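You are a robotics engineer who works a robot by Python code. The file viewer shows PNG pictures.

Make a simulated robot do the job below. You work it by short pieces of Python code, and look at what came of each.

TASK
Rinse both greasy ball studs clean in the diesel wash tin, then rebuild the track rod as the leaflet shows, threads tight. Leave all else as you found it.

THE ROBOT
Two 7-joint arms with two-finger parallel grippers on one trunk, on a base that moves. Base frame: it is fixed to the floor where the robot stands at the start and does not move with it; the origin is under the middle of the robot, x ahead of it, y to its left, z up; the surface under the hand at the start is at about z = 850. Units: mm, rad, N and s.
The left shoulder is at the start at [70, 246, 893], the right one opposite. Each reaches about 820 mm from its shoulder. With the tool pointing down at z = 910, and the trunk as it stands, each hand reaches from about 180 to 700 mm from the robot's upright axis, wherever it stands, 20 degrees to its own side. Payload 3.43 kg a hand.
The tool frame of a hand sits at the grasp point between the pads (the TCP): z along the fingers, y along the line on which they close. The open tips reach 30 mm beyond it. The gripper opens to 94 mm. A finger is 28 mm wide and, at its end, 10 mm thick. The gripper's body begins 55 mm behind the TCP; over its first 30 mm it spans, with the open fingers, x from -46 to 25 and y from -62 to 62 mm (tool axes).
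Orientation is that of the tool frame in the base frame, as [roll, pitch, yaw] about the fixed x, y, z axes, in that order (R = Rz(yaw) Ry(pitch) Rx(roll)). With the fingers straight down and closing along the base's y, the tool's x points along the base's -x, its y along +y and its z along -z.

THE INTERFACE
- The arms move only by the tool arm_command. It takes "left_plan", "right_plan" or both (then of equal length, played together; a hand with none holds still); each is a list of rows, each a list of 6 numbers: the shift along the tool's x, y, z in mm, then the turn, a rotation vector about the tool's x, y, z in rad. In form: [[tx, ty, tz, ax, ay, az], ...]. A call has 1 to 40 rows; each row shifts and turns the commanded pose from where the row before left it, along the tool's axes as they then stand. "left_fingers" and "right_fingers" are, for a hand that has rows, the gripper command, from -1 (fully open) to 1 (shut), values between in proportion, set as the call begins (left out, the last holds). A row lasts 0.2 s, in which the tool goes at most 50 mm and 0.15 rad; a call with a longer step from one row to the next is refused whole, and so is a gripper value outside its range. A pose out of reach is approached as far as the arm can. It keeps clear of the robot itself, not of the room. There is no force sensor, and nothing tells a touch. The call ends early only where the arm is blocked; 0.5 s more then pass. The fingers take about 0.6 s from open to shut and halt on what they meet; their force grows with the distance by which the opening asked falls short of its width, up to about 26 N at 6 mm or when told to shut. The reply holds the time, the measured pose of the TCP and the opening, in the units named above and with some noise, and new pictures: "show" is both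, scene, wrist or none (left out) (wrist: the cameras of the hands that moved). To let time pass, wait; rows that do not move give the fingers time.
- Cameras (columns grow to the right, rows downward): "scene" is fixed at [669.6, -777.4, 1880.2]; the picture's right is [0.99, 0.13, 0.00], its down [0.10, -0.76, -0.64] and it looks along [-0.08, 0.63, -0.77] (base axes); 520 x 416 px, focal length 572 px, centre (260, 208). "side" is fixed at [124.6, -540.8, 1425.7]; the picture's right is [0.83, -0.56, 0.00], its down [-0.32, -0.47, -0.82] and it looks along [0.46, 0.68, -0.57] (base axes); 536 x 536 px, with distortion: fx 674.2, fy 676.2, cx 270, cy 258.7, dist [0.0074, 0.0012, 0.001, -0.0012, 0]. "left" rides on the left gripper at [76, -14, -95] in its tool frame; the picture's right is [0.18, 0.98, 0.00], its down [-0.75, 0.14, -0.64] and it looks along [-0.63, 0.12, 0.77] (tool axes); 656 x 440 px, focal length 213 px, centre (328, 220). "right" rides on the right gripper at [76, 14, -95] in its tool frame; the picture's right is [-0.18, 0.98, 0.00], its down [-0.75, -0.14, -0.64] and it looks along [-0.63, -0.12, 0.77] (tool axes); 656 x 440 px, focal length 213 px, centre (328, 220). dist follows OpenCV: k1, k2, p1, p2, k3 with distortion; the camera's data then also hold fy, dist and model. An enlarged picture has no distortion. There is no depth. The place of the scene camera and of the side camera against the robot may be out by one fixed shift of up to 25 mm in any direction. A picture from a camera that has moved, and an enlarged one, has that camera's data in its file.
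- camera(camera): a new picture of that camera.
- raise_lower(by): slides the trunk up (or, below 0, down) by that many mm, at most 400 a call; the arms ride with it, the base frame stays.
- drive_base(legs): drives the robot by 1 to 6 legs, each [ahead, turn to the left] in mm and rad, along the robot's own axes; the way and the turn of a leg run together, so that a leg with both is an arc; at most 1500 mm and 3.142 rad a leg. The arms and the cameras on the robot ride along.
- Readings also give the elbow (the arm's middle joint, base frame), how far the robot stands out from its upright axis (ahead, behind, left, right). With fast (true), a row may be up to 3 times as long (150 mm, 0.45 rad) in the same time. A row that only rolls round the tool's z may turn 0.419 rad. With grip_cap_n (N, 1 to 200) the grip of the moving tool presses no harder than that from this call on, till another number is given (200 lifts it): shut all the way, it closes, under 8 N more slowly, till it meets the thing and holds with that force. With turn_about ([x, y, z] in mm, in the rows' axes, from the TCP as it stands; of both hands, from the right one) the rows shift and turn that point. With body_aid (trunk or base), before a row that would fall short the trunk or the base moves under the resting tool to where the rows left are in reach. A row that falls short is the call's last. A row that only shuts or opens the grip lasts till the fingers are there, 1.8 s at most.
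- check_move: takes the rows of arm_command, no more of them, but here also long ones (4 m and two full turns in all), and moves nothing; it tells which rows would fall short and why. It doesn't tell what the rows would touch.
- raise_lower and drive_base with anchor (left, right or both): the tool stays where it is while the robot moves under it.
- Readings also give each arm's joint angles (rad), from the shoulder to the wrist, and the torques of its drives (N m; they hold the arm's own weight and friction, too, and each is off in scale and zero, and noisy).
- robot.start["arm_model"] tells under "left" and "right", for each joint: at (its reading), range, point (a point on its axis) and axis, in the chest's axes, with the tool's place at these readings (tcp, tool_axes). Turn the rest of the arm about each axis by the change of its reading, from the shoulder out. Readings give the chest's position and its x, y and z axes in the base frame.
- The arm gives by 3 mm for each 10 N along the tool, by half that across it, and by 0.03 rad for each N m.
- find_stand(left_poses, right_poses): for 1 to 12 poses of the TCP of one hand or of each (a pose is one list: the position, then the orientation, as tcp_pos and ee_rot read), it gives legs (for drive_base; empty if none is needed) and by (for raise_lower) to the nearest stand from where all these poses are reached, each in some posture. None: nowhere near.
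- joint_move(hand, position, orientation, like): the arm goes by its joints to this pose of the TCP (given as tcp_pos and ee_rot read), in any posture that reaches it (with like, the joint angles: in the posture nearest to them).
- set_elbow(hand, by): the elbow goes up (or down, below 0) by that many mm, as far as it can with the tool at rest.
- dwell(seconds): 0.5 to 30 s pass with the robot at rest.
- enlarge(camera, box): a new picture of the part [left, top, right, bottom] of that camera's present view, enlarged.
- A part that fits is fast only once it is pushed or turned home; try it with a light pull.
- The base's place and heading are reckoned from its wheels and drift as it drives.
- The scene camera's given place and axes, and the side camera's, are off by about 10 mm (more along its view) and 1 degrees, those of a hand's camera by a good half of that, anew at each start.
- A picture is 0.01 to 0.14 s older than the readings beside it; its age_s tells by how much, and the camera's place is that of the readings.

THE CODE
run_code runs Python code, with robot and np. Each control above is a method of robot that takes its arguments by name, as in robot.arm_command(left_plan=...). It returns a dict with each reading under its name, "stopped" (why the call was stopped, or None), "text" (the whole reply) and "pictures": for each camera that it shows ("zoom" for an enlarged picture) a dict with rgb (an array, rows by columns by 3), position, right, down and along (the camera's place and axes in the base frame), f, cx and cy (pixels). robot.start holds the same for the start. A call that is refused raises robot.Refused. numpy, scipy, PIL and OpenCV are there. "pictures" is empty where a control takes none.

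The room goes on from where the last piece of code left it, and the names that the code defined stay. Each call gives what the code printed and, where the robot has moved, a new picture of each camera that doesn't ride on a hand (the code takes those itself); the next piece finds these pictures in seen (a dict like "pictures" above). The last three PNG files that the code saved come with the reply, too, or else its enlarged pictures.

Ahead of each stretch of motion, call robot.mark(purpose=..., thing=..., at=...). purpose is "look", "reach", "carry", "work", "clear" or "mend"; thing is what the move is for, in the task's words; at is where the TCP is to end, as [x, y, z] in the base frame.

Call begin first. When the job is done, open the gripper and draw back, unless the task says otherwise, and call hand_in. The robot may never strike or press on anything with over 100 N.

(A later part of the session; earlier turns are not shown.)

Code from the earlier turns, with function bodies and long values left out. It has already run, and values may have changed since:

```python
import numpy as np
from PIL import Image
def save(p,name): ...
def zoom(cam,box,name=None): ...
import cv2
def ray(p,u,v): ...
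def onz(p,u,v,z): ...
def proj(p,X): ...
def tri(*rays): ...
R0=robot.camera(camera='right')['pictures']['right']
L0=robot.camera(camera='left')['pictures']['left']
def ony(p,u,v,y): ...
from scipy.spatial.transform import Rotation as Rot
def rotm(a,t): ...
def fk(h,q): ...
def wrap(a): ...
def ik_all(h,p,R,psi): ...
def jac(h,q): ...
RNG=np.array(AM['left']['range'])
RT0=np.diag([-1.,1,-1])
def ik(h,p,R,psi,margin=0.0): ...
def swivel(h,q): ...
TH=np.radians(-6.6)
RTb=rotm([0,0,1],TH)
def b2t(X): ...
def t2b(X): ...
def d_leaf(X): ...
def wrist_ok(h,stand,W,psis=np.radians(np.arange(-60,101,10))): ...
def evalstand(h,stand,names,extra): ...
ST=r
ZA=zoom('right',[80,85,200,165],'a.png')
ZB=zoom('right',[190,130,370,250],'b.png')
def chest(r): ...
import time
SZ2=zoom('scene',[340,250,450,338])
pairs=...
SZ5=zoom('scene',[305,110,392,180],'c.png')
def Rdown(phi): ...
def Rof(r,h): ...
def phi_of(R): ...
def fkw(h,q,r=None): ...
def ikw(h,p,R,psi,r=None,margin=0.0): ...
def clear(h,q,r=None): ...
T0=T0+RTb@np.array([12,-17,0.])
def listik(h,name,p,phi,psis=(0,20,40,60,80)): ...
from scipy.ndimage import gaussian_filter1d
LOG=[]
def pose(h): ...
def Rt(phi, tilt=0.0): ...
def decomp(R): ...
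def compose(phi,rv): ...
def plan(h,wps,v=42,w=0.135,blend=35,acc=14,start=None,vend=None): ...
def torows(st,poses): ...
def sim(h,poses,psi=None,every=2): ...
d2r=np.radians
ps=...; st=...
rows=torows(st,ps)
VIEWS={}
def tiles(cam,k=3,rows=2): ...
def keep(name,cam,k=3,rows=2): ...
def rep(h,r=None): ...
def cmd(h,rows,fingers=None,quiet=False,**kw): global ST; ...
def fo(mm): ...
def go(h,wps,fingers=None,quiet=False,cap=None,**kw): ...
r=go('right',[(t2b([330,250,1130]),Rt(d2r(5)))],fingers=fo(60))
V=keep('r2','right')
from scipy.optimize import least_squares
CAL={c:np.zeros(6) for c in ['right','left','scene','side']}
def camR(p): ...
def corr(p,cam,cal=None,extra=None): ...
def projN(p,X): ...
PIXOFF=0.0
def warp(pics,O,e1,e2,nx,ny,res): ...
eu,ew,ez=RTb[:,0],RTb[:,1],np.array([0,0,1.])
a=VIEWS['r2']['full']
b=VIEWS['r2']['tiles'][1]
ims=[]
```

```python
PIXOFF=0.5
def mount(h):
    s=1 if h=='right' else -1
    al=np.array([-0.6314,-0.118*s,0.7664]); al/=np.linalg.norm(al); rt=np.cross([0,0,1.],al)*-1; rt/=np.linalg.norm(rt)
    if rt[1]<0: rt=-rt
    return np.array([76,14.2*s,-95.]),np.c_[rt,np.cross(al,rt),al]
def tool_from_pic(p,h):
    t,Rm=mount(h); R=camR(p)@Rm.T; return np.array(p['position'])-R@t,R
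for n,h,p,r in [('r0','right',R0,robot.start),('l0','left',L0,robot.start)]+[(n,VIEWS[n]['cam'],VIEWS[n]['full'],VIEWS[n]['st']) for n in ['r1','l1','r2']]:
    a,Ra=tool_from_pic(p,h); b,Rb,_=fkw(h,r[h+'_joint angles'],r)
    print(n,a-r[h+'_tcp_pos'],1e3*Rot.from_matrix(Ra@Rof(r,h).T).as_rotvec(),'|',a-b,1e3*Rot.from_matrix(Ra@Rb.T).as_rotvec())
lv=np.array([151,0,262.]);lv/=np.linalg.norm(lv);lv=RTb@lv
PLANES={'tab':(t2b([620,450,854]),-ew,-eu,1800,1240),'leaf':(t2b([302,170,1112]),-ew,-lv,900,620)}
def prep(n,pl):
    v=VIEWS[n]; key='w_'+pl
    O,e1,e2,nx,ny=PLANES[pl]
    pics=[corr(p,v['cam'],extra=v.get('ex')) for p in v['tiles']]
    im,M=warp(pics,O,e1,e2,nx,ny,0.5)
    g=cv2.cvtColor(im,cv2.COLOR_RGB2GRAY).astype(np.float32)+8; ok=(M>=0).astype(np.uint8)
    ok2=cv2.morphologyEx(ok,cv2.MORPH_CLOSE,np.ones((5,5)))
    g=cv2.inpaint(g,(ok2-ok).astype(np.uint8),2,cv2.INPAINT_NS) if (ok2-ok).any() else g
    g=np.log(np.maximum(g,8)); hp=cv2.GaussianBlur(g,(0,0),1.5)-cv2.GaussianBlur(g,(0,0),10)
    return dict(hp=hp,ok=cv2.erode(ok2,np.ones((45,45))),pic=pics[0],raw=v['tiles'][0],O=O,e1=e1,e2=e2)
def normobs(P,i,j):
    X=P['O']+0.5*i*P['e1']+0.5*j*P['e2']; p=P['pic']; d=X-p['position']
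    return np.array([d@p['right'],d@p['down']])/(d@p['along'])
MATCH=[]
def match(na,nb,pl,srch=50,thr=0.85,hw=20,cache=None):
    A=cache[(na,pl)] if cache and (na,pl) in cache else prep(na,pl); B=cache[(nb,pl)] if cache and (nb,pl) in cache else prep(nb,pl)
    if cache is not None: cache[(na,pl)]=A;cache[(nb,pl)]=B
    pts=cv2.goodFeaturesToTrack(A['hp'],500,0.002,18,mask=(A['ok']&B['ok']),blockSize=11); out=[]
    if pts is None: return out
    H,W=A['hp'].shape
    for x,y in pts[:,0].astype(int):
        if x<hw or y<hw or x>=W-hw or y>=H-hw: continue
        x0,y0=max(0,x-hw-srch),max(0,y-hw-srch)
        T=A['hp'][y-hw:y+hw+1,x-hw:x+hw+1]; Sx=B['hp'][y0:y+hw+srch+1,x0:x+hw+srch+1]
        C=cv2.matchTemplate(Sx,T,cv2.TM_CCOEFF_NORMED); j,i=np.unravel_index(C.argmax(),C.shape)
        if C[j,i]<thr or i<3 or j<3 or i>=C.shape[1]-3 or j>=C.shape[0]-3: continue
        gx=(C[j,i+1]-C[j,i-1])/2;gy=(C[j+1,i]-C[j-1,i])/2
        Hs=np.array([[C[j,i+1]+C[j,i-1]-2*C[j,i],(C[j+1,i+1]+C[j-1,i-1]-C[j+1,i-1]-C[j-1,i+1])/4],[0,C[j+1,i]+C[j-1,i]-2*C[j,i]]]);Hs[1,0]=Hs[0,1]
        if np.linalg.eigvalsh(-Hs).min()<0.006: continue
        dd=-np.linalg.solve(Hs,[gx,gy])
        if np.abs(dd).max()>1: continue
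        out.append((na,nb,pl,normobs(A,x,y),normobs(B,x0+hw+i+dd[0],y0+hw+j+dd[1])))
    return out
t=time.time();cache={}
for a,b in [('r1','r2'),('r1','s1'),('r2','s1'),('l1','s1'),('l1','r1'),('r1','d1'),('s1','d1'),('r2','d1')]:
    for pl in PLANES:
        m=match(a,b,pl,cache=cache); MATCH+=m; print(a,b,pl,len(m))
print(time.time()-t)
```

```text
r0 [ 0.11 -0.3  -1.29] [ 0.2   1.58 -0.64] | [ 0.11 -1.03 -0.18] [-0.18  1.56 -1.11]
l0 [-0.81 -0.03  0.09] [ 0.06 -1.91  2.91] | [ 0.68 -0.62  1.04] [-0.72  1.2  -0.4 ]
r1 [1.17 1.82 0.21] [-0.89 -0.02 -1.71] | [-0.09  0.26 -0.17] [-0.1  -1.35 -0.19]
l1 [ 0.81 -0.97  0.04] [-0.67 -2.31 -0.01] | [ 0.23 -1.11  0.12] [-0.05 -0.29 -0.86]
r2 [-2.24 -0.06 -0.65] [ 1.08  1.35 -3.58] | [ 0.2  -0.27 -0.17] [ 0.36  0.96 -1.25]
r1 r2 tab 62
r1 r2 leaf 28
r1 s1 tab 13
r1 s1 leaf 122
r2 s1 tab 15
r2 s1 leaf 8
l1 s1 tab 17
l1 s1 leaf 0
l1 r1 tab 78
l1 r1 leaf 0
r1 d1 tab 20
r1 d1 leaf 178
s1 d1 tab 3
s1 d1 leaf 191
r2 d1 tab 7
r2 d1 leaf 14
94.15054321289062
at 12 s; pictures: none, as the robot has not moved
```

```python
def solve_cal(M,sp=0.4,sr=0.0008,verbose=True,fixed=()):
    names=sorted({m[0] for m in M}|{m[1] for m in M}); cams=sorted({VIEWS[n]['cam'] for n in names})
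    hv=[n for n in names if VIEWS[n]['cam'] in('left','right')]
    ia=np.array([names.index(m[0]) for m in M]); ib=np.array([names.index(m[1]) for m in M])
    A=np.array([np.r_[m[3],1] for m in M]);B=np.array([np.r_[m[4],1] for m in M]);A/=np.linalg.norm(A,axis=1)[:,None];B/=np.linalg.norm(B,axis=1)[:,None]
    base={n:(np.array(VIEWS[n]['tiles'][0]['position']),camR(VIEWS[n]['tiles'][0])) for n in names}
    sc=np.r_[1,1,1,1e-3,1e-3,1e-3]
    def poses(x):
        O=[];Rr=[]
        for n in names:
            c=x[6*cams.index(VIEWS[n]['cam']):][:6]*sc; p,R=base[n]; p=p+R@c[:3]; R=R@Rot.from_rotvec(c[3:]).as_matrix()
            if n in hv:
                e=x[6*len(cams)+6*hv.index(n):][:6]*sc; p=p+e[:3]; R=Rot.from_rotvec(e[3:]).as_matrix()@R
            O.append(p);Rr.append(R)
        return np.array(O),np.array(Rr)
    def geo(x):
        O,Rr=poses(x); a=np.einsum('nij,nj->ni',Rr[ia],A); b=np.einsum('nij,nj->ni',Rr[ib],B); d=O[ib]-O[ia]
        n=np.cross(a,b); nn=np.linalg.norm(n,axis=1); e=(d*n).sum(1)/nn
        ta=(np.cross(d,b)*n).sum(1)/nn**2; X=O[ia]+a*ta[:,None]
        return e,X
    pl=np.array([m[2] for m in M])
    def res(x,w=None):
        e,X=geo(x); r=[e/0.3]
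        T=(X-T0)@RTb; pz=x[-5:]
        tb=(pl=='tab'); onb=tb&(T[:,0]>378)&(T[:,0]<572)&(T[:,1]<250)&(T[:,1]>-345)
        dz=np.where(onb,X[:,2]-pz[1]-857,X[:,2]-pz[0]-850)
        nl=np.array([np.cos(pz[3]*1e-3)*0.866,np.sin(pz[3]*1e-3),-0.5+pz[4]*1e-3]);nl/=np.linalg.norm(nl)
        dl=(T-[226,-50,981])@nl-pz[2]
        r.append(np.where(tb,dz,dl)/0.7)
        r=np.concatenate(r); r=np.sign(r)*np.sqrt(np.log1p(r**2/ROB**2))*ROB
        pr=[]
        for k,c in enumerate(cams):
            pr.append(x[6*k:6*k+6]/(np.r_[4,4,4,8,8,8] if c in('left','right') else np.r_[20,20,20,15,15,15]))
        for k,n in enumerate(hv): pr.append(x[6*len(cams)+6*k:][:6]/np.r_[sp,sp,sp,sr*1e3,sr*1e3,sr*1e3])
        pr.append(pz/np.r_[10,10,30,30,30])
        return np.concatenate([r]+pr)
    x=np.r_[np.concatenate([CAL[c]/sc for c in cams]),np.zeros(6*len(hv)+5)]
    for ROB in (20,5,1.5):
        s=least_squares(res,x,max_nfev=30); x=s.x
    cov=np.linalg.inv(s.jac.T@s.jac); sd=np.sqrt(np.diag(cov)); e,X=geo(x)
    for k,c in enumerate(cams):
        CAL[c]=x[6*k:6*k+6]*sc
        if verbose: print(c,x[6*k:6*k+6],'+-',sd[6*k:6*k+6])
    for k,n in enumerate(hv):
        VIEWS[n]['ex']=x[6*len(cams)+6*k:][:6]*sc
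        if verbose: print('  ',n,x[6*len(cams)+6*k:][:6])
    print('planes',x[-5:],'+-',sd[-5:],'median err',np.median(np.abs(e)))
    return e,X
e,X=solve_cal(MATCH)
```

```text
left [ 3.71  4.89 -4.2  -3.99 21.22 -4.68] +- [1.89 2.73 2.67 1.5  2.44 2.86]
right [ 0.09 -4.95  4.77 -6.91  6.37 19.77] +- [1.23 2.07 2.21 0.86 2.28 2.74]
scene [-16.97  14.6   -9.89   6.92   4.7    7.81] +- [2.56 2.08 2.54 0.87 2.27 2.64]
side [-14.9   11.27 -15.21   8.02   6.16  -0.79] +- [2.5  2.55 2.03 1.03 2.82 2.06]
   l1 [-0.02  0.03  0.06  0.13  0.06  0.17]
   r1 [-0.02 -0.08 -0.38 -1.1  -0.6  -1.12]
   r2 [ 0.06  0.06  0.32  1.41 -0.2   1.01]
planes [  0.28   2.91  -7.24 -13.51  -0.05] +- [2.79 2.79 1.62 2.97 0.84] median err 0.08252762554647242
at 12 s; pictures: none, as the robot has not moved
```

```python
def cz(p,cam,v=None): return corr(p,cam,extra=VIEWS[v].get('ex') if v else None)
R2A=zoom('right',[60,185,170,270],'a.png'); R2B=zoom('right',[330,20,500,165],'b.png')
print('stud1 top',tri(ray(cz(SZ2,'scene'),249,318),ray(cz(ZA,'right','r1'),501,348)))
for k,(a,b) in pairs.items():
    X,e=tri(ray(cz(a[0],'scene'),*a[1:]),ray(cz(b[0],'right','r1'),*b[1:])); print(k,X,b2t(X),e)
ims=[]
for n in ['r1','r2','s1']:
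    v=VIEWS[n]; im,M=warp([cz(p,v['cam'],n) for p in v['tiles']],t2b([615,400,1150]),-ew,-ez,900,320,1.0); 
    g=cv2.cvtColor(im,cv2.COLOR_RGB2GRAY).astype(np.float32); ims.append(np.clip(128+8*(cv2.GaussianBlur(g,(0,0),2)-cv2.GaussianBlur(g,(0,0),25)),0,255).astype(np.uint8))
Image.fromarray(np.vstack(ims)).save('c.png')
```

```text
stud1 top (array([ 839.54, -237.17,  920.57]), [0.2, 0.2])
w1 [815.38 117.25 861.29] [403.45 240.48 861.29] [0.6, 0.6]
w2 [815.77  60.92 861.61] [410.31 184.57 861.61] [0.5, 0.5]
or1 [852.93  49.78 868.32] [448.5  177.78 868.32] [0.8, 0.8]
boot1 [935.44  56.72 872.14] [529.67 194.15 872.14] [0.1, 0.1]
cap1 [891.2  -32.93 874.24] [496.03 100.01 874.24] [0.3, 0.3]
bc1 [785.63 141.48 857.24] [371.11 261.13 857.24] [1.5, 1.5]
bc2 [980.02 119.24 855.23] [566.76 261.38 855.23] [0.6, 0.6]
nut1 [856.47 -95.48 870.93] [468.72  33.89 870.93] [1.8, 1.8]
sp1 [ 926.93 -110.97  870.02] [540.49  26.6  870.02] [0.5, 0.5]
cap2 [ 893.74 -175.62  873.63] [514.95 -41.44 873.63] [0.3, 0.3]
stud1 [ 839.54 -237.17  920.57] [ 468.18 -108.81  920.57] [0.2, 0.2]
wh2 [ 822.61 -341.46  863.75] [ 463.35 -214.36  863.75] [0.2, 0.2]
nut2 [ 893.02 -280.46  868.47] [ 526.29 -145.67  868.47] [0.4, 0.4]
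at 12 s; pictures: a.png, b.png, c.png
```

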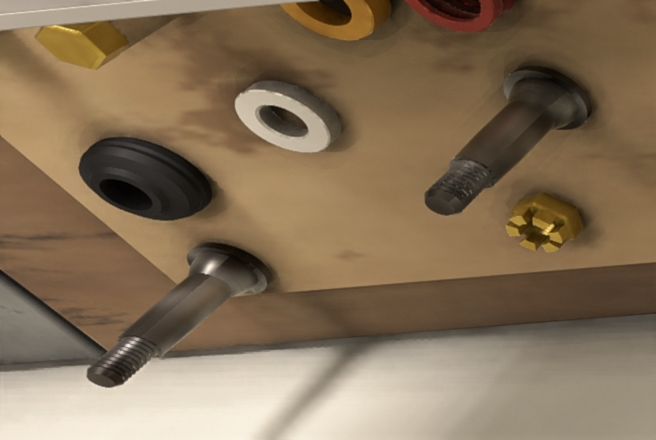

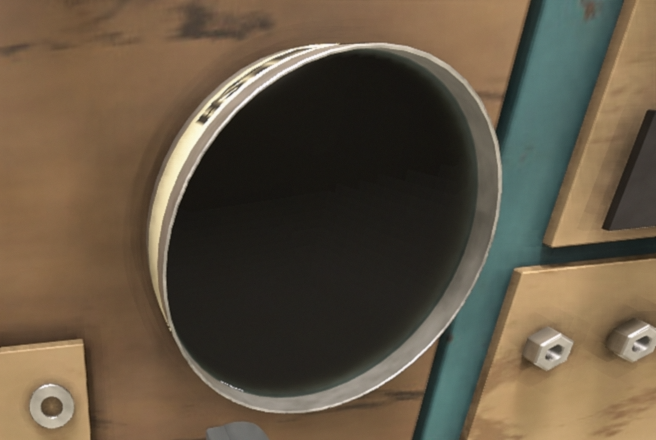

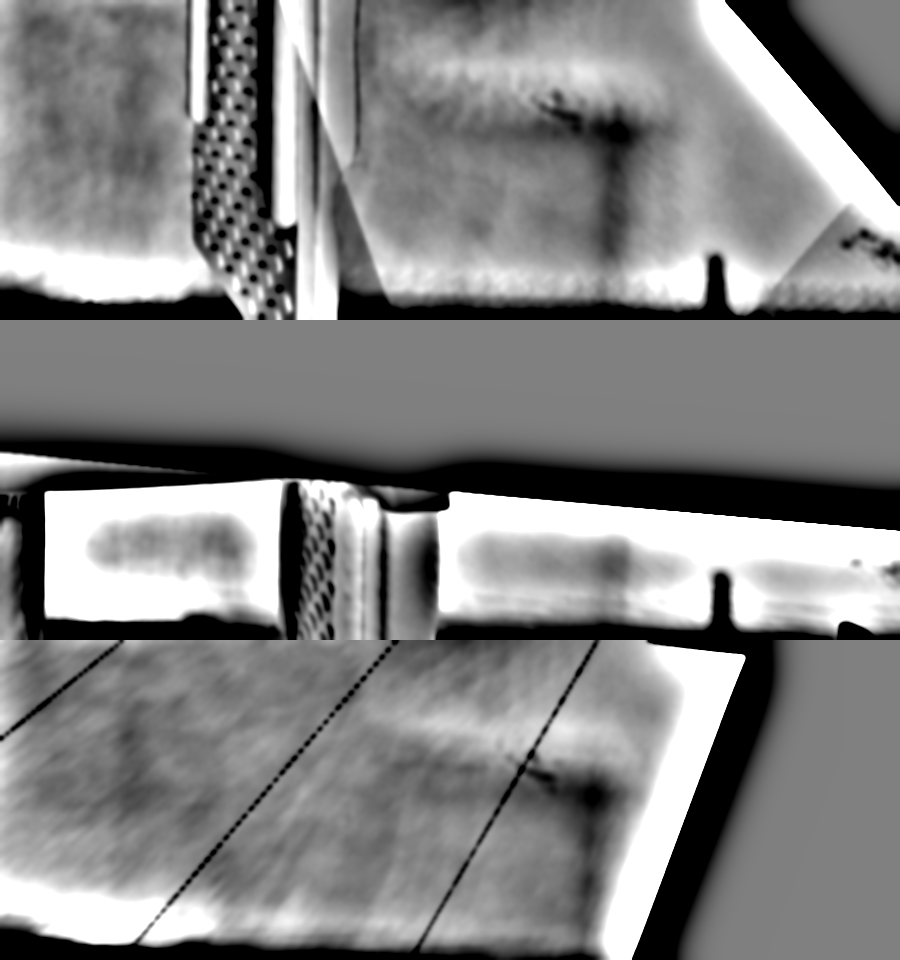

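```python
def rayto(p,X):
    o=np.array(p['position']);d=np.array(X)-o;return o,d/np.linalg.norm(d)
pr=cz(VIEWS['r1']['tiles'][0],'right','r1');psn=cz(VIEWS['s1']['tiles'][0],'scene')
for (a,b),(c,d) in [((617,130),(594,155)),((577,120),(552,138))]:
    X,e=tri(rayto(pr,t2b([615,400-a,1150-b])),rayto(psn,t2b([615,400-c,1150-d]))); print('wall',b2t(X),e)
def fitcirc_pts(obs,X0,r0,fixz=None):
    """obs: list of (pic,[(u,v),...]) on one horizontal circle"""
    def res(x):
        z=x[2] if fixz is None else fixz
        return np.array([np.linalg.norm(onz(p,u,v,z)[:2]-x[:2])-x[3] for p,uv in obs for u,v in uv]+[(x[2]-X0[2])*1e-3])
    s=least_squares(res,np.r_[X0,r0]); return s.x,np.abs(s.fun).max()
a=cz(R2B,'right','r2');b=cz(SZ5,'scene');c=cz(ZB,'right','r1')
x,e=fitcirc_pts([(a,[(380,43),(501,180),(300,413),(163,270),(440,330),(215,135)]),(b,[(275,57),(445,185),(290,283),(112,165)]),(c,[(468,155),(623,160),(548,228),(545,85)])],[754,243,910],65);print('rim',x,b2t(x[:3]),e)
print('liq',[fitcirc_pts([(a,[(477,190),(290,396),(420,320)]),(b,[(270,87),(430,190),(160,120)])],[x[0],x[1],895],64)])
print('stud2 top',b2t(tri(ray(cz(R2A,'right','r2'),103,377),ray(cz(ZA,'right','r1'),65,300))[0]),'stud1',b2t(tri(ray(cz(R2A,'right','r2'),441,203),ray(cz(SZ2,'scene'),249,318))[0]))
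for n,uv in dict(stud2=(230,268),stud1=(548,97)).items(): print(n,b2t(onz(cz(R2A,'right','r2'),*uv,859)))
print('boot2',b2t(onz(cz(R2A,'right','r2'),126,193,873)))
```

```text
wall [ 605.99 -211.43 1027.29] [0.8, 0.8]
wall [ 605.49 -169.97 1039.77] [1.1, 1.1]
rim [755.76 250.07 918.61  67.91] [328.96 365.57 918.61] 1.3252167961991717
liq [(array([757.49, 251.61, 903.81,  63.6 ]), np.float64(1.4013127219680612))]
stud2 top [ 539.69 -308.87  917.37] stud1 [ 468.38 -108.94  921.07]
stud2 [ 537.03 -301.95  859.  ]
stud1 [ 467.97 -107.68  859.  ]
boot2 [ 482.46 -286.87  873.  ]
at 12 s; pictures: none, as the robot has not moved
```

```python
def sim(h,poses,every=0,q=None,Wt=np.ones(7)):
    q=np.array(ST[h+'_joint angles']) if q is None else q.copy(); c,Rc=chest(ST); worst=[999,999]; lim=9
    for i,(p,R) in enumerate(poses):
        pc=(p-c)@Rc;Rr=Rc.T@R
        for it in range(12):
            p0,R0_,P,A,J=jac(h,q); e=np.r_[pc-p0,Rot.from_matrix(Rr@R0_.T).as_rotvec()]
            if it<4: e=e/(4-it)
            J=J.copy();J[:3]/=300;e[:3]/=300; W=Wt.copy()
            for k in range(3):
                Jw=J*W; dq=W*(Jw.T@np.linalg.solve(Jw@Jw.T+1e-5*np.eye(6),e)); bad=((q+dq>RNG[:,1]-0.02)&(dq>0))|((q+dq<RNG[:,0]+0.02)&(dq<0))
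                if not bad.any(): break
                W[bad]=0
            q=q+dq
        cl=clear(h,q); worst=[min(a,b) for a,b in zip(worst,cl)]; err=np.linalg.norm(fk(h,q)[0]-pc)
        lim=min(lim,np.minimum(q-RNG[:,0],RNG[:,1]-q).min())
        if (every and i%every==0) or i==len(poses)-1 or err>2: print('  sim',i,np.round(b2t(p)),'psi',round(np.degrees(swivel(h,q))),q,cl,'err',round(err,1))
    print('  worst clear',worst,'limit margin',round(lim,2)); return q
def trial(h,wps,every=0,**kw):
    st,ps=plan(h,wps,**kw); rows=torows(st,ps); sim(h,ps,every); print(' ',len(rows),'rows;',robot.check_move(**{h+'_plan':rows})['text'])
def pose(h):
    p=robot.camera(camera=h)['pictures'][h]; return tool_from_pic(p,h)
wps=[(t2b([430,130,1085]),Rt(d2r(-20))),(t2b([468,-85,1030]),Rt(d2r(-60))),(t2b([468.3,-108.8,985]),Rt(d2r(-60)))]
trial('right',wps,3,blend=25)
```

```text
sim 0 [ 336.  243. 1127.] psi 62 [ 2.14  0.59  1.    1.59  1.56  1.63 -2.21] (39, 206) err 0.0
  sim 3 [ 399.  167. 1099.] psi 64 [ 2.16  0.79  0.89  1.62  1.5   1.6  -2.1 ] (60, 144) err 0.0
  sim 6 [ 443.   57. 1066.] psi 70 [ 2.24  1.09  0.75  1.7   1.37  1.6  -1.92] (62, 100) err 0.0
  sim 9 [ 464.  -61. 1034.] psi 81 [ 2.4   1.44  0.61  1.73  1.12  1.71 -1.8 ] (88, 74) err 0.0
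  sim 12 [ 468. -109.  985.] psi 83 [ 2.37  1.57  0.57  1.7   1.05  1.64 -1.8 ] (61, 69) err 0.0
  worst clear [39, 69] limit margin 0.56
  13 rows; every row is in reach
at 12 s; pictures: scene, side
```

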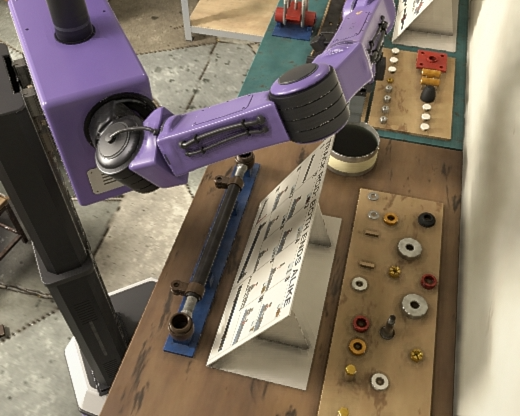

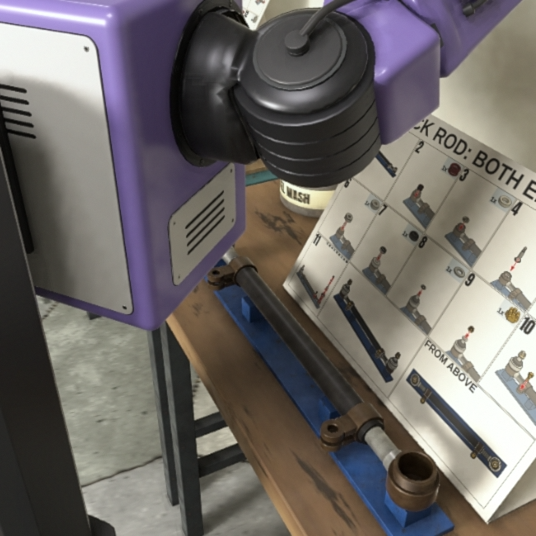

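```python
p,R=pose('right')
for psi in (15,25,35,45):
    for q in ikw('right',p,R,d2r(psi)):
        if q[5]>0: print(psi,fkw('right',q)[2][3],q); sim('right',plan('right',wps,blend=25)[1],q=q)
```

```text
15 [ 558.99 -102.46 1469.04] [ 2.54  0.09  0.33  1.58  2.51  1.2  -2.5 ]
  sim 12 [ 468. -109.  985.] psi 11 [ 2.53  0.6  -0.41  1.7   2.62  0.77 -2.07] (100, 69) err 0.0
  worst clear [39, 69] limit margin 0.24
25 [ 582.2  -125.43 1457.3 ] [ 2.48  0.21  0.46  1.58  2.3   1.26 -2.4 ]
  sim 12 [ 468. -109.  985.] psi 23 [ 2.6   0.75 -0.34  1.7   2.31  0.84 -1.89] (100, 69) err 0.0
  worst clear [39, 69] limit margin 0.3
35 [ 604.3  -145.96 1440.14] [ 2.42  0.32  0.59  1.58  2.09  1.33 -2.32]
  sim 12 [ 468. -109.  985.] psi 37 [ 2.69  0.94 -0.25  1.7   1.96  0.99 -1.76] (100, 69) err 0.0
  worst clear [39, 69] limit margin 0.24
45 [ 624.62 -163.42 1418.08] [ 2.33  0.43  0.74  1.58  1.89  1.43 -2.26]
  sim 12 [ 468. -109.  985.] psi 56 [ 2.8   1.19 -0.15  1.7   1.57  1.23 -1.7 ] (100, 69) err 0.0
  worst clear [39, 69] limit margin 0.15
at 12 s; pictures: none, as the robot has not moved
```

```python
ST=robot.set_elbow(hand='right',by=75); rep('right')
r=go('right',wps,fingers=fo(40),blend=25)
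V=keep('r3','right'); save(V['full'],'a.png')
def look(cam,X,size,name=None,ex=None):
    """enlarge about the point X, covering about size mm; returns corrected picture"""
    p0=robot.camera(camera=cam)['pictures'][cam]; p=corr(p0,cam); uv=proj(p,X); H,W=p0['rgb'].shape[:2]
    z=(np.array(X)-p['position'])@p['along']; hh=max(size/2*p['f']/z,H/12); hh=min(hh,H/2); hw=hh*W/H
    u=np.clip(uv[0],hw,W-hw);v=np.clip(uv[1],hh,H-hh)
    q=zoom(cam,[int(round(u-hw)),int(round(v-hh)),int(round(u+hw)),int(round(v+hh))],name); c=corr(q,cam); c['raw']=q; return c
P1=look('right',t2b([468.3,-108.8,900]),110,'b.png')
P2=look('scene',t2b([468.3,-108.8,1000]),300,'c.png')
```

```text
t=12.7 right p=[ 741.9  134.8 1127.7] tab=[ 328.4  249.5 1127.7] phi=4.9 tilt=[0.03 0.06] open=59.9 q=[ 2.44  0.29  0.56  1.58  2.14  1.31 -2.33] psi=32 clr=(41, 213) chestz=1247.9 tq=[16.93  0.06  4.51 -5.47  0.09  0.02 -0.05] stop=None
t=16.0 right p=[ 842.1 -235.4  985.1] tab=[ 470.5 -106.8  985.1] phi=-60.0 tilt=[-0.03 -0.06] open=40.2 q=[ 2.65  0.87 -0.26  1.69  2.06  0.94 -1.79] psi=32 clr=(101, 67) chestz=1248.7 tq=[ 11.3  -10.8    4.42  -4.29   0.     0.02  -0.04] stop=None
at 16 s; pictures: scene, side, a.png, b.png, c.png
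```

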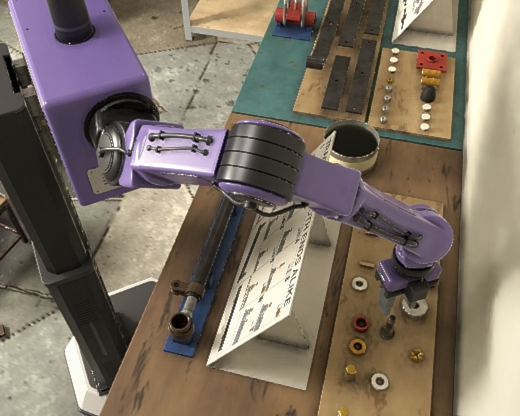

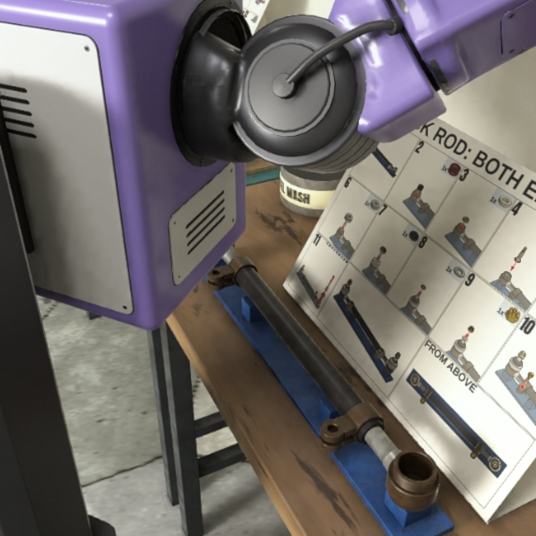

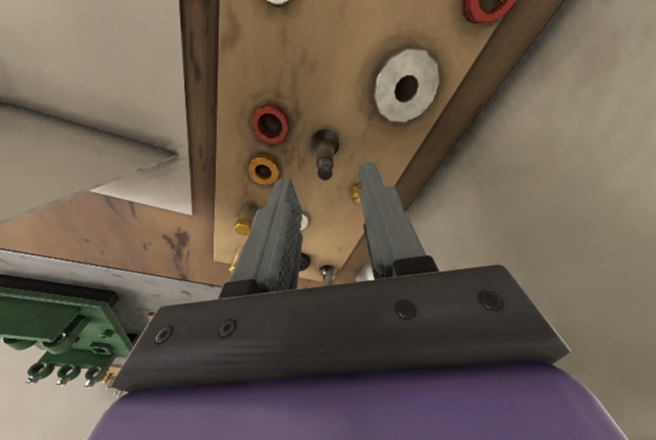

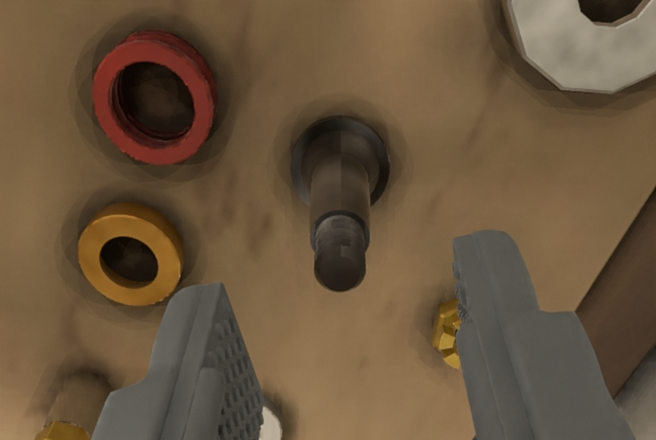

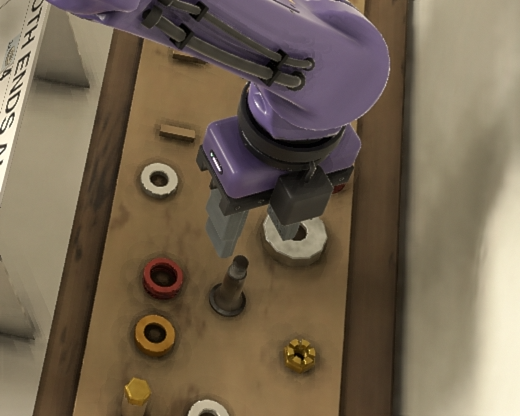

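```python
cache={}
for a,b in [('r3','r1'),('r3','r2'),('r3','s1')]:
    m=match(a,b,'tab',cache=cache,srch=20,thr=0.8); MATCH+=m; print(a,b,len(m))
e,X=solve_cal(MATCH)
def draw(p,polys,name,scale=1):
    im=p['rgb'].copy()
    if scale!=1: im=cv2.resize(im,None,fx=scale,fy=scale,interpolation=cv2.INTER_CUBIC)
    for P,col in polys:
        u,v,z=projN(p,np.array(P,float)); pts=(np.c_[u*scale-0.5,v*scale-0.5]*16).astype(np.int32)
        cv2.polylines(im,[pts],False,col,1,cv2.LINE_AA,4)
    Image.fromarray(im).save(name); return im
def circ(C,r,R=np.eye(3),n=48):
    a=np.linspace(0,2*np.pi,n+1); return np.array(C)+r*(np.cos(a)[:,None]*R[:,0]+np.sin(a)[:,None]*R[:,1])
def fingerpolys(p,R,op):
    out=[]
    for s in(-1,1):
        out.append(([p+R@np.array(a) for a in [(14,s*op/2,-20),(14,s*op/2,30),(-14,s*op/2,30),(-14,s*op/2,-20)]],(0,255,0)))
        out.append(([p+R@np.array(a) for a in [(14,s*op/2,30),(14,s*(op/2+10),30),(14,s*(op/2+10),5)]],(0,255,0)))
    return out
P1=look('right',np.array(ST['right_tcp_pos'])-[0,0,15],90); p,R=tool_from_pic(P1['raw'],'right')
draw(P1,fingerpolys(p,R,ST['right_opening']),'a.png',2);print(p,b2t(p))
```

```text
r3 r1 26
r3 r2 23
r3 s1 16
left [ 0.82  2.67 -3.43 -3.19 19.9  -8.16] +- [1.41 2.47 2.48 1.4  2.32 2.63]
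right [-0.27 -2.68  5.2  -6.06  1.66 15.43] +- [0.64 1.88 2.11 0.74 2.12 2.46]
scene [-13.73   9.79 -12.23   2.34   3.4    7.64] +- [2.08 1.82 2.32 0.52 2.04 2.48]
side [-12.2    7.19 -16.34   4.41   6.87  -3.69] +- [1.84 2.3  1.7  0.73 2.62 1.89]
   l1 [-0.01  0.01  0.04  0.1   0.04  0.19]
   r1 [-0.09 -0.29 -0.47 -0.11  0.7  -0.58]
   r2 [ 0.26  0.36  0.48 -0.18 -1.35  0.36]
   r3 [-0.15 -0.06 -0.07  0.55  0.28  0.11]
planes [  1.74   4.58  -6.64 -15.05   0.21] +- [2.69 2.69 1.39 2.77 0.78] median err 0.0840856850714876
[ 842.92 -235.53  984.79] [ 471.35 -106.8   984.79]
at 16 s; pictures: a.png
```

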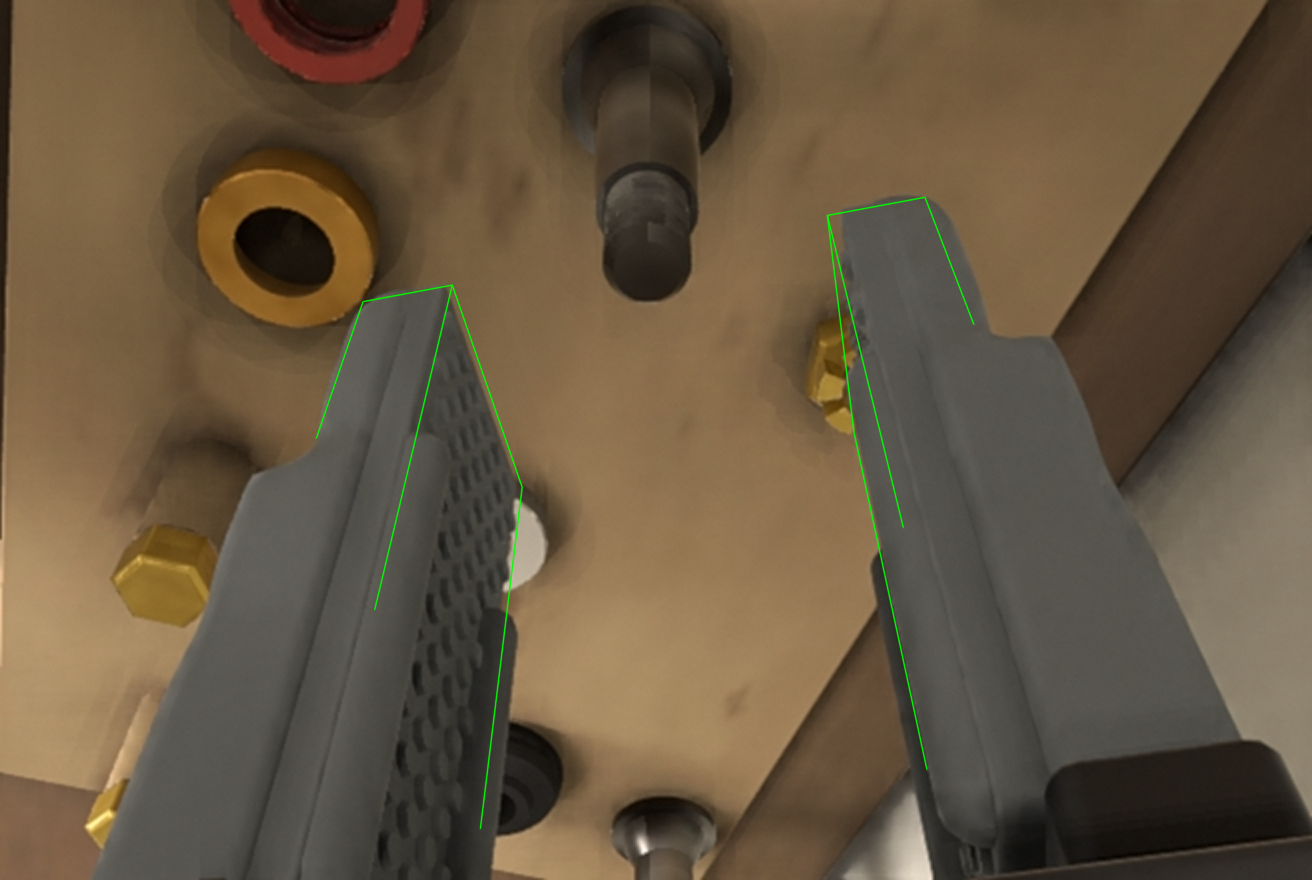

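```python
def virt(pics,X,size,n=440):
    """virtual picture of the tiles, looking straight at X"""
    p=pics[0]; o=np.array(p['position']); a=np.array(X)-o; dist=np.linalg.norm(a); a/=dist
    r=np.array(p['right'])-a*(a@p['right']); r/=np.linalg.norm(r); d=np.cross(a,r); res=size/n
    im,_=warp(pics,X-(n/2-0.5)*res*(r+d),r,d,n,n,res)
    return dict(rgb=im,position=o,right=r,down=d,along=a,f=dist/res,cx=n/2,cy=n/2)
def fingerviews(h,names):
    rows=[];VP={}
    for s in (-1,1):
        ims=[]
        for n in names:
            v=VIEWS[n];p,R=tool_from_pic(v['tiles'][0],h);op=v['st'][h+'_opening']
            vp=virt([corr(t,h) for t in v['tiles']],p+R@np.array([4,s*(op/2+3),25]),44); VP[(n,s)]=(vp,p,R,op)
            ims.append(draw(vp,fingerpolys(p,R,op),'tmp.jpg'))
        rows.append(np.hstack(ims))
    Image.fromarray(np.vstack(rows)).save('a.png'); return VP
VP=fingerviews('right',['r1','r2','r3'])
```

```text
at 16 s; pictures: a.png
```

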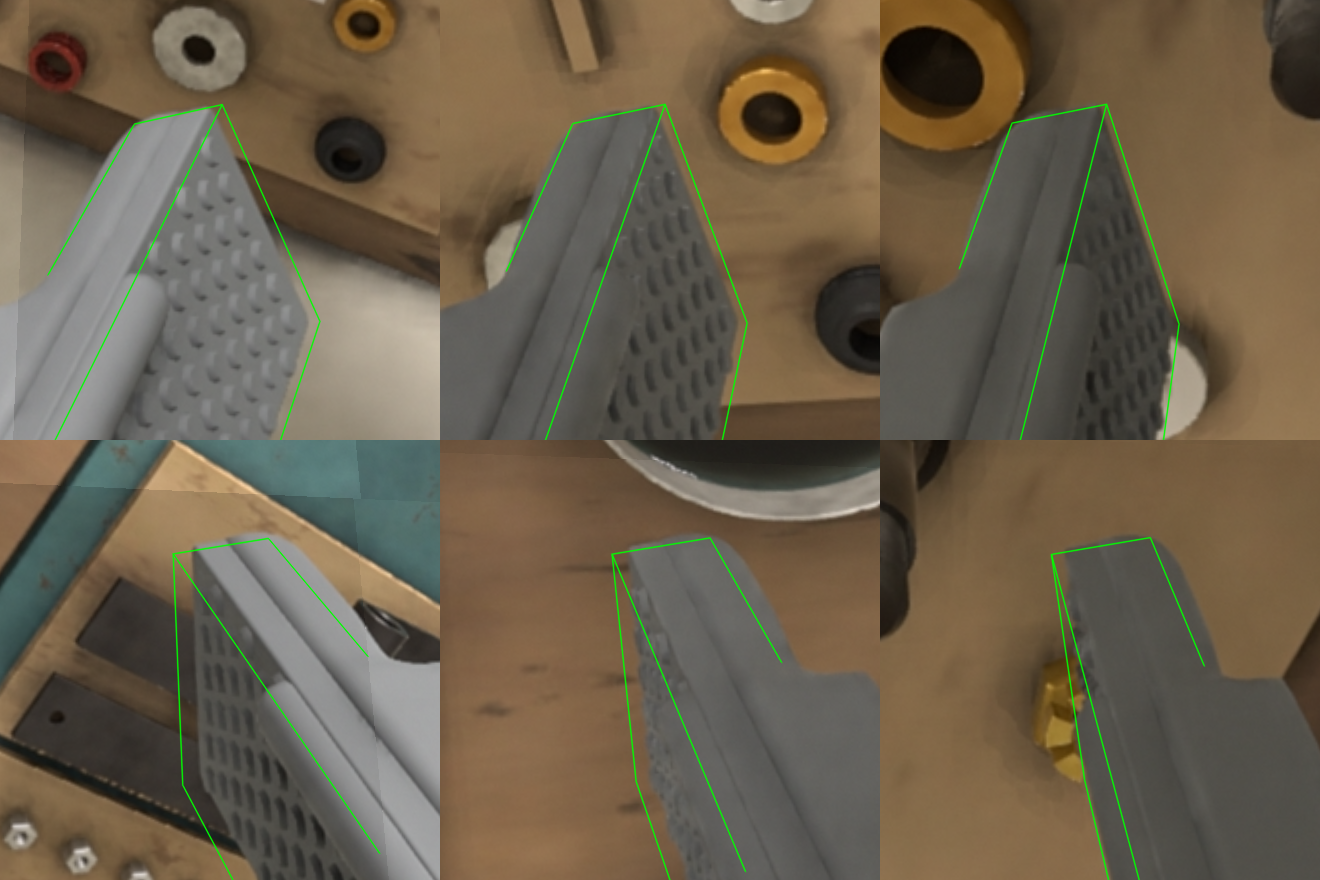

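```python
FOBS=[]
def addf(h,VP,n,s,x,uv):
    vp,p,R,op=VP[(n,s)]; o,d=ray(vp,*uv); c=corr(VIEWS[n]['tiles'][0],h); FOBS.append((h,camR(c).T@d,x,s,op))
for n,s,x,uv in [('r1',-1,1,(214,107)),('r2',-1,1,(218,106)),('r3',-1,1,(221,106)),('r1',-1,-1,(309,318)),('r2',-1,-1,(298,320)),('r3',-1,-1,(291,322)),('r1',1,1,(192,107)),('r2',1,1,(188,108)),('r3',1,1,(185,109)),('r1',1,-1,(202,340))]: addf('right',VP,n,s,x,uv)
def solve_cal(M,sp=0.4,sr=0.0008,verbose=True):
    names=sorted({m[0] for m in M}|{m[1] for m in M}); cams=sorted({VIEWS[n]['cam'] for n in names})
    hv=[n for n in names if VIEWS[n]['cam'] in('left','right')]
    ia=np.array([names.index(m[0]) for m in M]); ib=np.array([names.index(m[1]) for m in M])
    A=np.array([np.r_[m[3],1] for m in M]);B=np.array([np.r_[m[4],1] for m in M]);A/=np.linalg.norm(A,axis=1)[:,None];B/=np.linalg.norm(B,axis=1)[:,None]
    base={n:(np.array(VIEWS[n]['tiles'][0]['position']),camR(VIEWS[n]['tiles'][0])) for n in names}
    sc=np.r_[1,1,1,1e-3,1e-3,1e-3]
    def poses(x):
        O=[];Rr=[]
        for n in names:
            c=x[6*cams.index(VIEWS[n]['cam']):][:6]*sc; p,R=base[n]; p=p+R@c[:3]; R=R@Rot.from_rotvec(c[3:]).as_matrix()
            if n in hv:
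                e=x[6*len(cams)+6*hv.index(n):][:6]*sc; p=p+e[:3]; R=Rot.from_rotvec(e[3:]).as_matrix()@R
            O.append(p);Rr.append(R)
        return np.array(O),np.array(Rr)
    def geo(x):
        O,Rr=poses(x); a=np.einsum('nij,nj->ni',Rr[ia],A); b=np.einsum('nij,nj->ni',Rr[ib],B); d=O[ib]-O[ia]
        n=np.cross(a,b); nn=np.linalg.norm(n,axis=1); e=(d*n).sum(1)/nn
        ta=(np.cross(d,b)*n).sum(1)/nn**2; X=O[ia]+a*ta[:,None]
        return e,X,nn
    pl=np.array([m[2] for m in M])
    def fres(x):
        out=[]
        for h,d,sx,s,op in FOBS:
            c=x[6*cams.index(h):][:6]*sc; t,Rm=mount(h); o=t+Rm@c[:3]; R=Rm@Rot.from_rotvec(c[3:]).as_matrix()
            v=R.T@(np.array([sx*(14+x[-7]),s*(op/2+x[-6]),30])-o); out+=list((v-d*(v@d))[:2]/0.25)
        return np.array(out)
    def res(x):
        e,X,nn=geo(x); r=[e/0.3]
        T=(X-T0)@RTb; pz=x[-5:]
        tb=(pl=='tab'); onb=tb&(T[:,0]>372)&(T[:,0]<567)&(T[:,1]<260)&(T[:,1]>-335)
        dz=np.where(onb,X[:,2]-pz[1]-857,X[:,2]-pz[0]-850)
        nl=np.array([np.cos(pz[3]*1e-3)*0.866,np.sin(pz[3]*1e-3),-0.5+pz[4]*1e-3]);nl/=np.linalg.norm(nl)
        dl=(T-[226,-50,981])@nl-pz[2]
        r.append(np.where(tb,dz,dl)/0.7*np.minimum(1,nn/0.4))
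        r=np.concatenate(r); r=np.sign(r)*np.sqrt(np.log1p(r**2/ROB**2))*ROB
        pr=[fres(x),x[-7:-5]/np.r_[0.5,2]]
        for k,c in enumerate(cams):
            pr.append(x[6*k:6*k+6]/(np.r_[4,4,4,10,10,10] if c in('left','right') else np.r_[20,20,20,15,15,15]))
        for k,n in enumerate(hv): pr.append(x[6*len(cams)+6*k:][:6]/np.r_[sp,sp,sp,sr*1e3,sr*1e3,sr*1e3])
        pr.append(pz/np.r_[10,10,30,30,30])
        return np.concatenate([r]+pr)
    x=np.r_[np.concatenate([CAL[c]/sc for c in cams]),np.zeros(6*len(hv)+7)]
    for ROB in (10,4,1.5):
        s=least_squares(res,x,max_nfev=25); x=s.x
    cov=np.linalg.inv(s.jac.T@s.jac); sd=np.sqrt(np.diag(cov)); e,X,nn=geo(x)
    for k,c in enumerate(cams):
        CAL[c]=x[6*k:6*k+6]*sc
        if verbose: print(c,x[6*k:6*k+6],'+-',sd[6*k:6*k+6])
    for k,n in enumerate(hv):
        VIEWS[n]['ex']=x[6*len(cams)+6*k:][:6]*sc
        if verbose: print('  ',n,x[6*len(cams)+6*k:][:6])
    print('finger',x[-7:-5],'rms',np.sqrt((fres(x)**2).mean())*0.25,'planes',x[-5:]+[850,857,0,0,0],'+-',sd[-5:],'median err',np.median(np.abs(e)))
    return e,X
e,X=solve_cal(MATCH)
from scipy.ndimage import map_coordinates
def edgefit(p,C,r,srch=1.5,arc=None,pol=0,freer=True,R=np.eye(3),n=90,iters=3,sides=None):
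    """fit a horizontal circle (z fixed) to the picture's edges. arc: (centre angle, half width) measured from the direction away from the camera"""
    img=cv2.GaussianBlur(p['rgb'].astype(np.float32),(0,0),1.0); C=np.array(C,float)
    away=(C-p['position'])@R; a0=np.arctan2(away[1],away[0])
    arcs=arc or [(0,np.pi)]; ang=np.concatenate([a0+c+np.linspace(-w,w,max(6,int(n*w/np.pi)),endpoint=False) for c,w in arcs])
    Dv=np.cos(ang)[:,None]*R[:,0]+np.sin(ang)[:,None]*R[:,1]
    for it in range(iters):
        s=np.arange(-srch,srch+1e-6,0.05); X=C+(r+s)[None,:,None]*Dv[:,None,:]; u,v,z=projN(p,X)
        pr=np.stack([map_coordinates(img[...,k],[v-0.5,u-0.5],order=1,mode='nearest') for k in range(3)],-1)
        g=np.gradient(gaussian_filter1d(pr,2,axis=1),axis=1); m=np.linalg.norm(g,axis=-1) if pol==0 else np.maximum(pol*g.sum(-1),0)
        k=m.argmax(1); w=m.max(1); ok=(k>0)&(k<len(s)-1); w=np.minimum(w/(np.median(w)+1e-9),1.5)*ok; d=s[k]
        A=np.c_[np.cos(ang),np.sin(ang),np.ones(len(ang))][:,:3 if freer else 2]; ww=w.copy()
        for j in range(8):
            x=np.linalg.lstsq(A*ww[:,None],d*ww,rcond=None)[0]; e=d-A@x; ww=w/np.sqrt(1+(e/0.15)**2)**(1+(j>3))
        C=C+x[0]*R[:,0]+x[1]*R[:,1]; r=r+(x[2] if freer else 0); srch=max(0.6,srch*0.6)
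    return C,r,float(np.mean(np.abs(e)<0.2))
def top(p,C,size,name=None,n=500,marks=(),grid=5):
    """top view of picture p on the level of C; base x to the right, y up"""
    res=size/n; O=np.array(C)+np.array([-1,1,0])*(n/2-0.5)*res
    im,_=warp([p],O,[1,0,0],[0,-1,0],n,n,res)
    for Cc,r in marks:
        c=(np.array(Cc)-O)/res; cv2.circle(im,(int(c[0]*16),int(-c[1]*16)),int(r/res*16),(0,255,0),1,cv2.LINE_AA,4)
    if name: Image.fromarray(im).save(name)
    return im
P1=look('right',t2b([468.3,-108.8,890]),70); P2=look('scene',t2b([468.3,-108.8,890]),70,'b.png'); save(P1,'a.png')
```

```text
left [-0.08  3.68 -1.5  -2.91 18.3  -5.99] +- [0.94 1.27 1.34 1.42 1.42 1.54]
right [-0.47 -2.5   6.68 -5.85  0.11 17.4 ] +- [0.17 0.17 0.76 0.73 1.07 1.13]
scene [-15.06  10.7  -11.67   2.41   4.89   9.76] +- [1.2  0.83 0.96 0.53 1.07 1.07]
side [-13.42   7.76 -15.51   4.36   8.95  -2.06] +- [1.09 0.86 0.83 0.71 1.26 0.88]
   l1 [0.01 0.01 0.04 0.06 0.03 0.1 ]
   r1 [-0.19 -0.37 -0.43 -0.17  0.72 -0.76]
   r2 [ 0.26  0.27  0.5  -0.13 -1.32  0.36]
   r3 [-0.06  0.1  -0.11  0.62  0.18  0.19]
finger [-0.29  1.01] rms 0.1536545315020025 planes [850.73 860.3   -5.92 -17.28  -0.06] +- [0.89 0.88 0.59 1.27 0.76] median err 0.08643302755503998
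at 16 s; pictures: b.png, a.png
```

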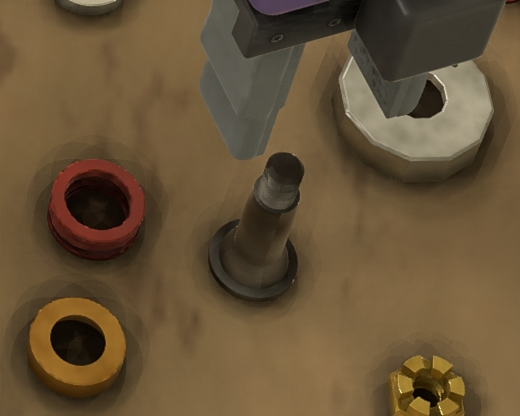

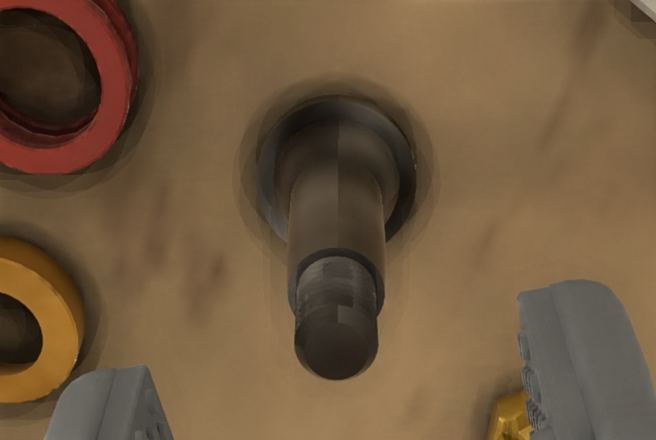

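```python
X,e=tri(ray(P1,336,344),ray(P2,285,169));print('top',X,b2t(X),e)
X2,e=tri(ray(P1,337,175),ray(P2,253,258));print('flange',X2,b2t(X2),e)
def two(pa,pb,C,r,**kw):
    """circle fit in two pictures, height from their agreement"""
    C=np.array(C,float)
    for it in range(3):
        a=edgefit(pa,C,r,**kw);b=edgefit(pb,C,r,**kw); C,e=tri(rayto(pa,a[0]),rayto(pb,b[0])); r=(a[1]+b[1])/2
    return C,round(r,2),e,round(a[2],2),round(b[2],2)
print(two(P1,P2,X,5.5,arc=[(0,1.7)]))
print(two(P1,P2,X2,14.3,arc=[(1.6,0.5),(-1.6,0.5)]))
PA=look('right',t2b([420,-125,870]),100,'a.png');PB=look('scene',t2b([420,-125,870]),100,'b.png');PC=look('right',t2b([515,-41,875]),80,'c.png')
```

```text
top [ 841.66 -241.06  923.46] [ 470.74 -112.43  923.46] [0.2, 0.2]
flange [ 841.75 -240.22  862.19] [ 470.73 -111.59  862.19] [0.0, 0.0]
(array([ 841.72, -240.96,  923.37]), np.float64(5.93), [0.1, 0.1], 0.94, 0.96)
(array([ 841.37, -241.61,  863.43]), np.float64(14.79), [0.0, 0.0], 0.71, 0.64)
at 16 s; pictures: a.png, b.png, c.png
```

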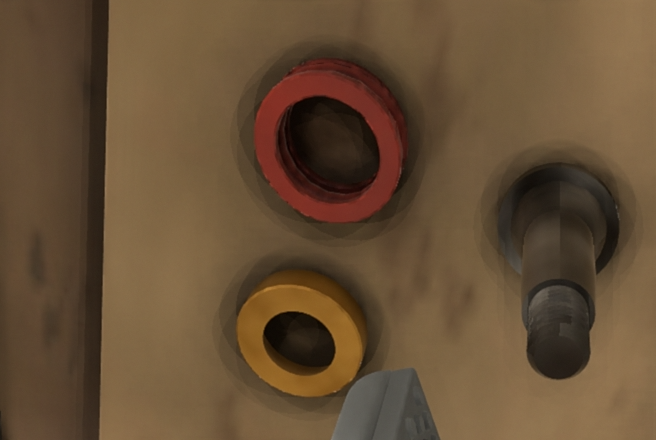

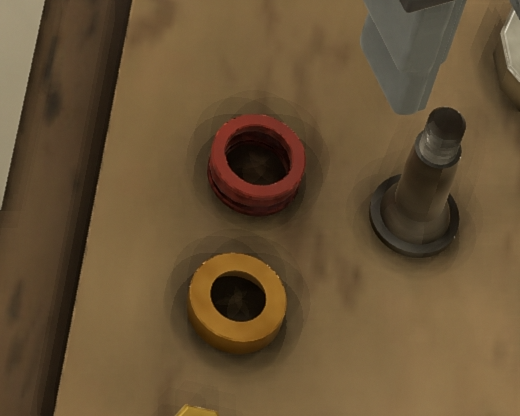

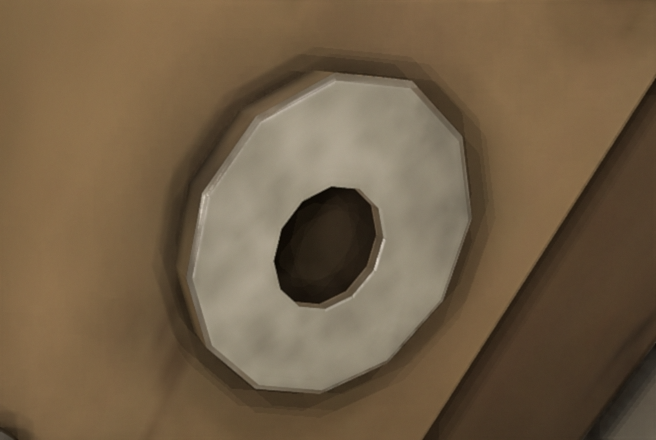

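```python
PARTS={}
Xs,e=tri(ray(PA,328,149),ray(PB,257,158));print('spring',Xs,e); a=two(PA,PB,Xs,15,arc=[(0,1.5)]);print(a); print(two(PA,PB,Xs,10,arc=[(np.pi,1.5)])); PARTS['sp2']=a[0]
Xo,e=tri(ray(PA,299,340),ray(PB,238,296));print('orange',Xo,e); a=two(PA,PB,Xo,15,arc=[(0,1.5)]);print(a); print(two(PA,PB,Xo,8.5,arc=[(np.pi,1.5)])); PARTS['or2']=a[0]
Xc,e=tri(ray(PC,329,247),ray(P2,417,97));print('cap',Xc,e); PARTS['cap2']=Xc
for uv in [(335,74),(413,80),(466,137),(471,219),(445,300),(390,360),(322,393),(255,388),(205,344),(192,272),(207,192),(260,120)]:
    d=onz(PC,*uv,Xc[2])-Xc; print(round(np.hypot(*d[:2]),1),round(np.degrees(np.arctan2(d[1],d[0])),1),end=' | ')
print([np.linalg.norm(onz(PC,*uv,Xc[2])-Xc) for uv in [(334,187),(384,238),(275,262),(325,308)]])
STUD1=np.array([841.6,-241.1,923.4])
robot.mark(purpose='reach',thing='first greasy ball stud',at=[841.6,-241.1,938.5])
r=go('right',[([841.6,-241.1,965],None),([841.6,-241.1,938.5],None)],v=20,blend=5,acc=8)
p,R=pose('right');print(p)
P1=look('right',STUD1-[0,0,20],80); draw(P1,fingerpolys(p,R,40)+[(circ(STUD1,6),(0,255,255))],'a.png')
C,rr,qual=edgefit(P1,STUD1,5.93,arc=[(0,1.7)],freer=False);print(C,qual,(C-p)@R)
```

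```text
spring [ 789.25 -231.09  871.76] [0.2, 0.2]
(array([ 789.53, -230.89,  873.84]), np.float64(15.15), [0.3, 0.3], 0.98, 0.67)
(array([ 789.67, -230.95,  873.76]), np.float64(10.96), [0.2, 0.2], 0.9, 0.98)
orange [ 783.54 -279.8   868.93] [0.0, 0.0]
(array([ 783.74, -280.41,  869.34]), np.float64(15.36), [0.2, 0.2], 0.88, 0.93)
(array([ 783.67, -280.4 ,  869.87]), np.float64(8.82), [0.2, 0.2], 1.0, 1.0)
cap [ 896.63 -179.04  872.76] [0.1, 0.1]
25.7 113.1 | 25.9 82.8 | 26.1 51.4 | 25.6 22.0 | 26.3 -7.6 | 26.0 -36.8 | 26.2 -67.2 | 26.4 -98.0 | 26.4 -129.1 | 25.2 -158.7 | 25.5 172.4 | 25.1 143.0 | [np.float64(9.38486473045487), np.float64(10.129873316839522), np.float64(9.796094573486238), np.float64(10.360689498131663)]
t=17.4 right p=[ 840.3 -241.8  940.1] tab=[ 469.5 -113.3  940.1] phi=-60.0 tilt=[-0.03 -0.06] open=40.2 q=[ 2.5   0.92 -0.21  1.65  2.06  0.84 -1.76] psi=31 clr=(101, 68) chestz=1249.1 tq=[12.69 -9.41  3.81 -3.52 -0.08 -0.07 -0.05] stop=None
[ 841.13 -241.69  938.59]
[ 841.21 -239.39  923.4 ] 0.7916666666666666 [ 2.12  0.97 15.18]
at 17 s; pictures: scene, side, a.png
```

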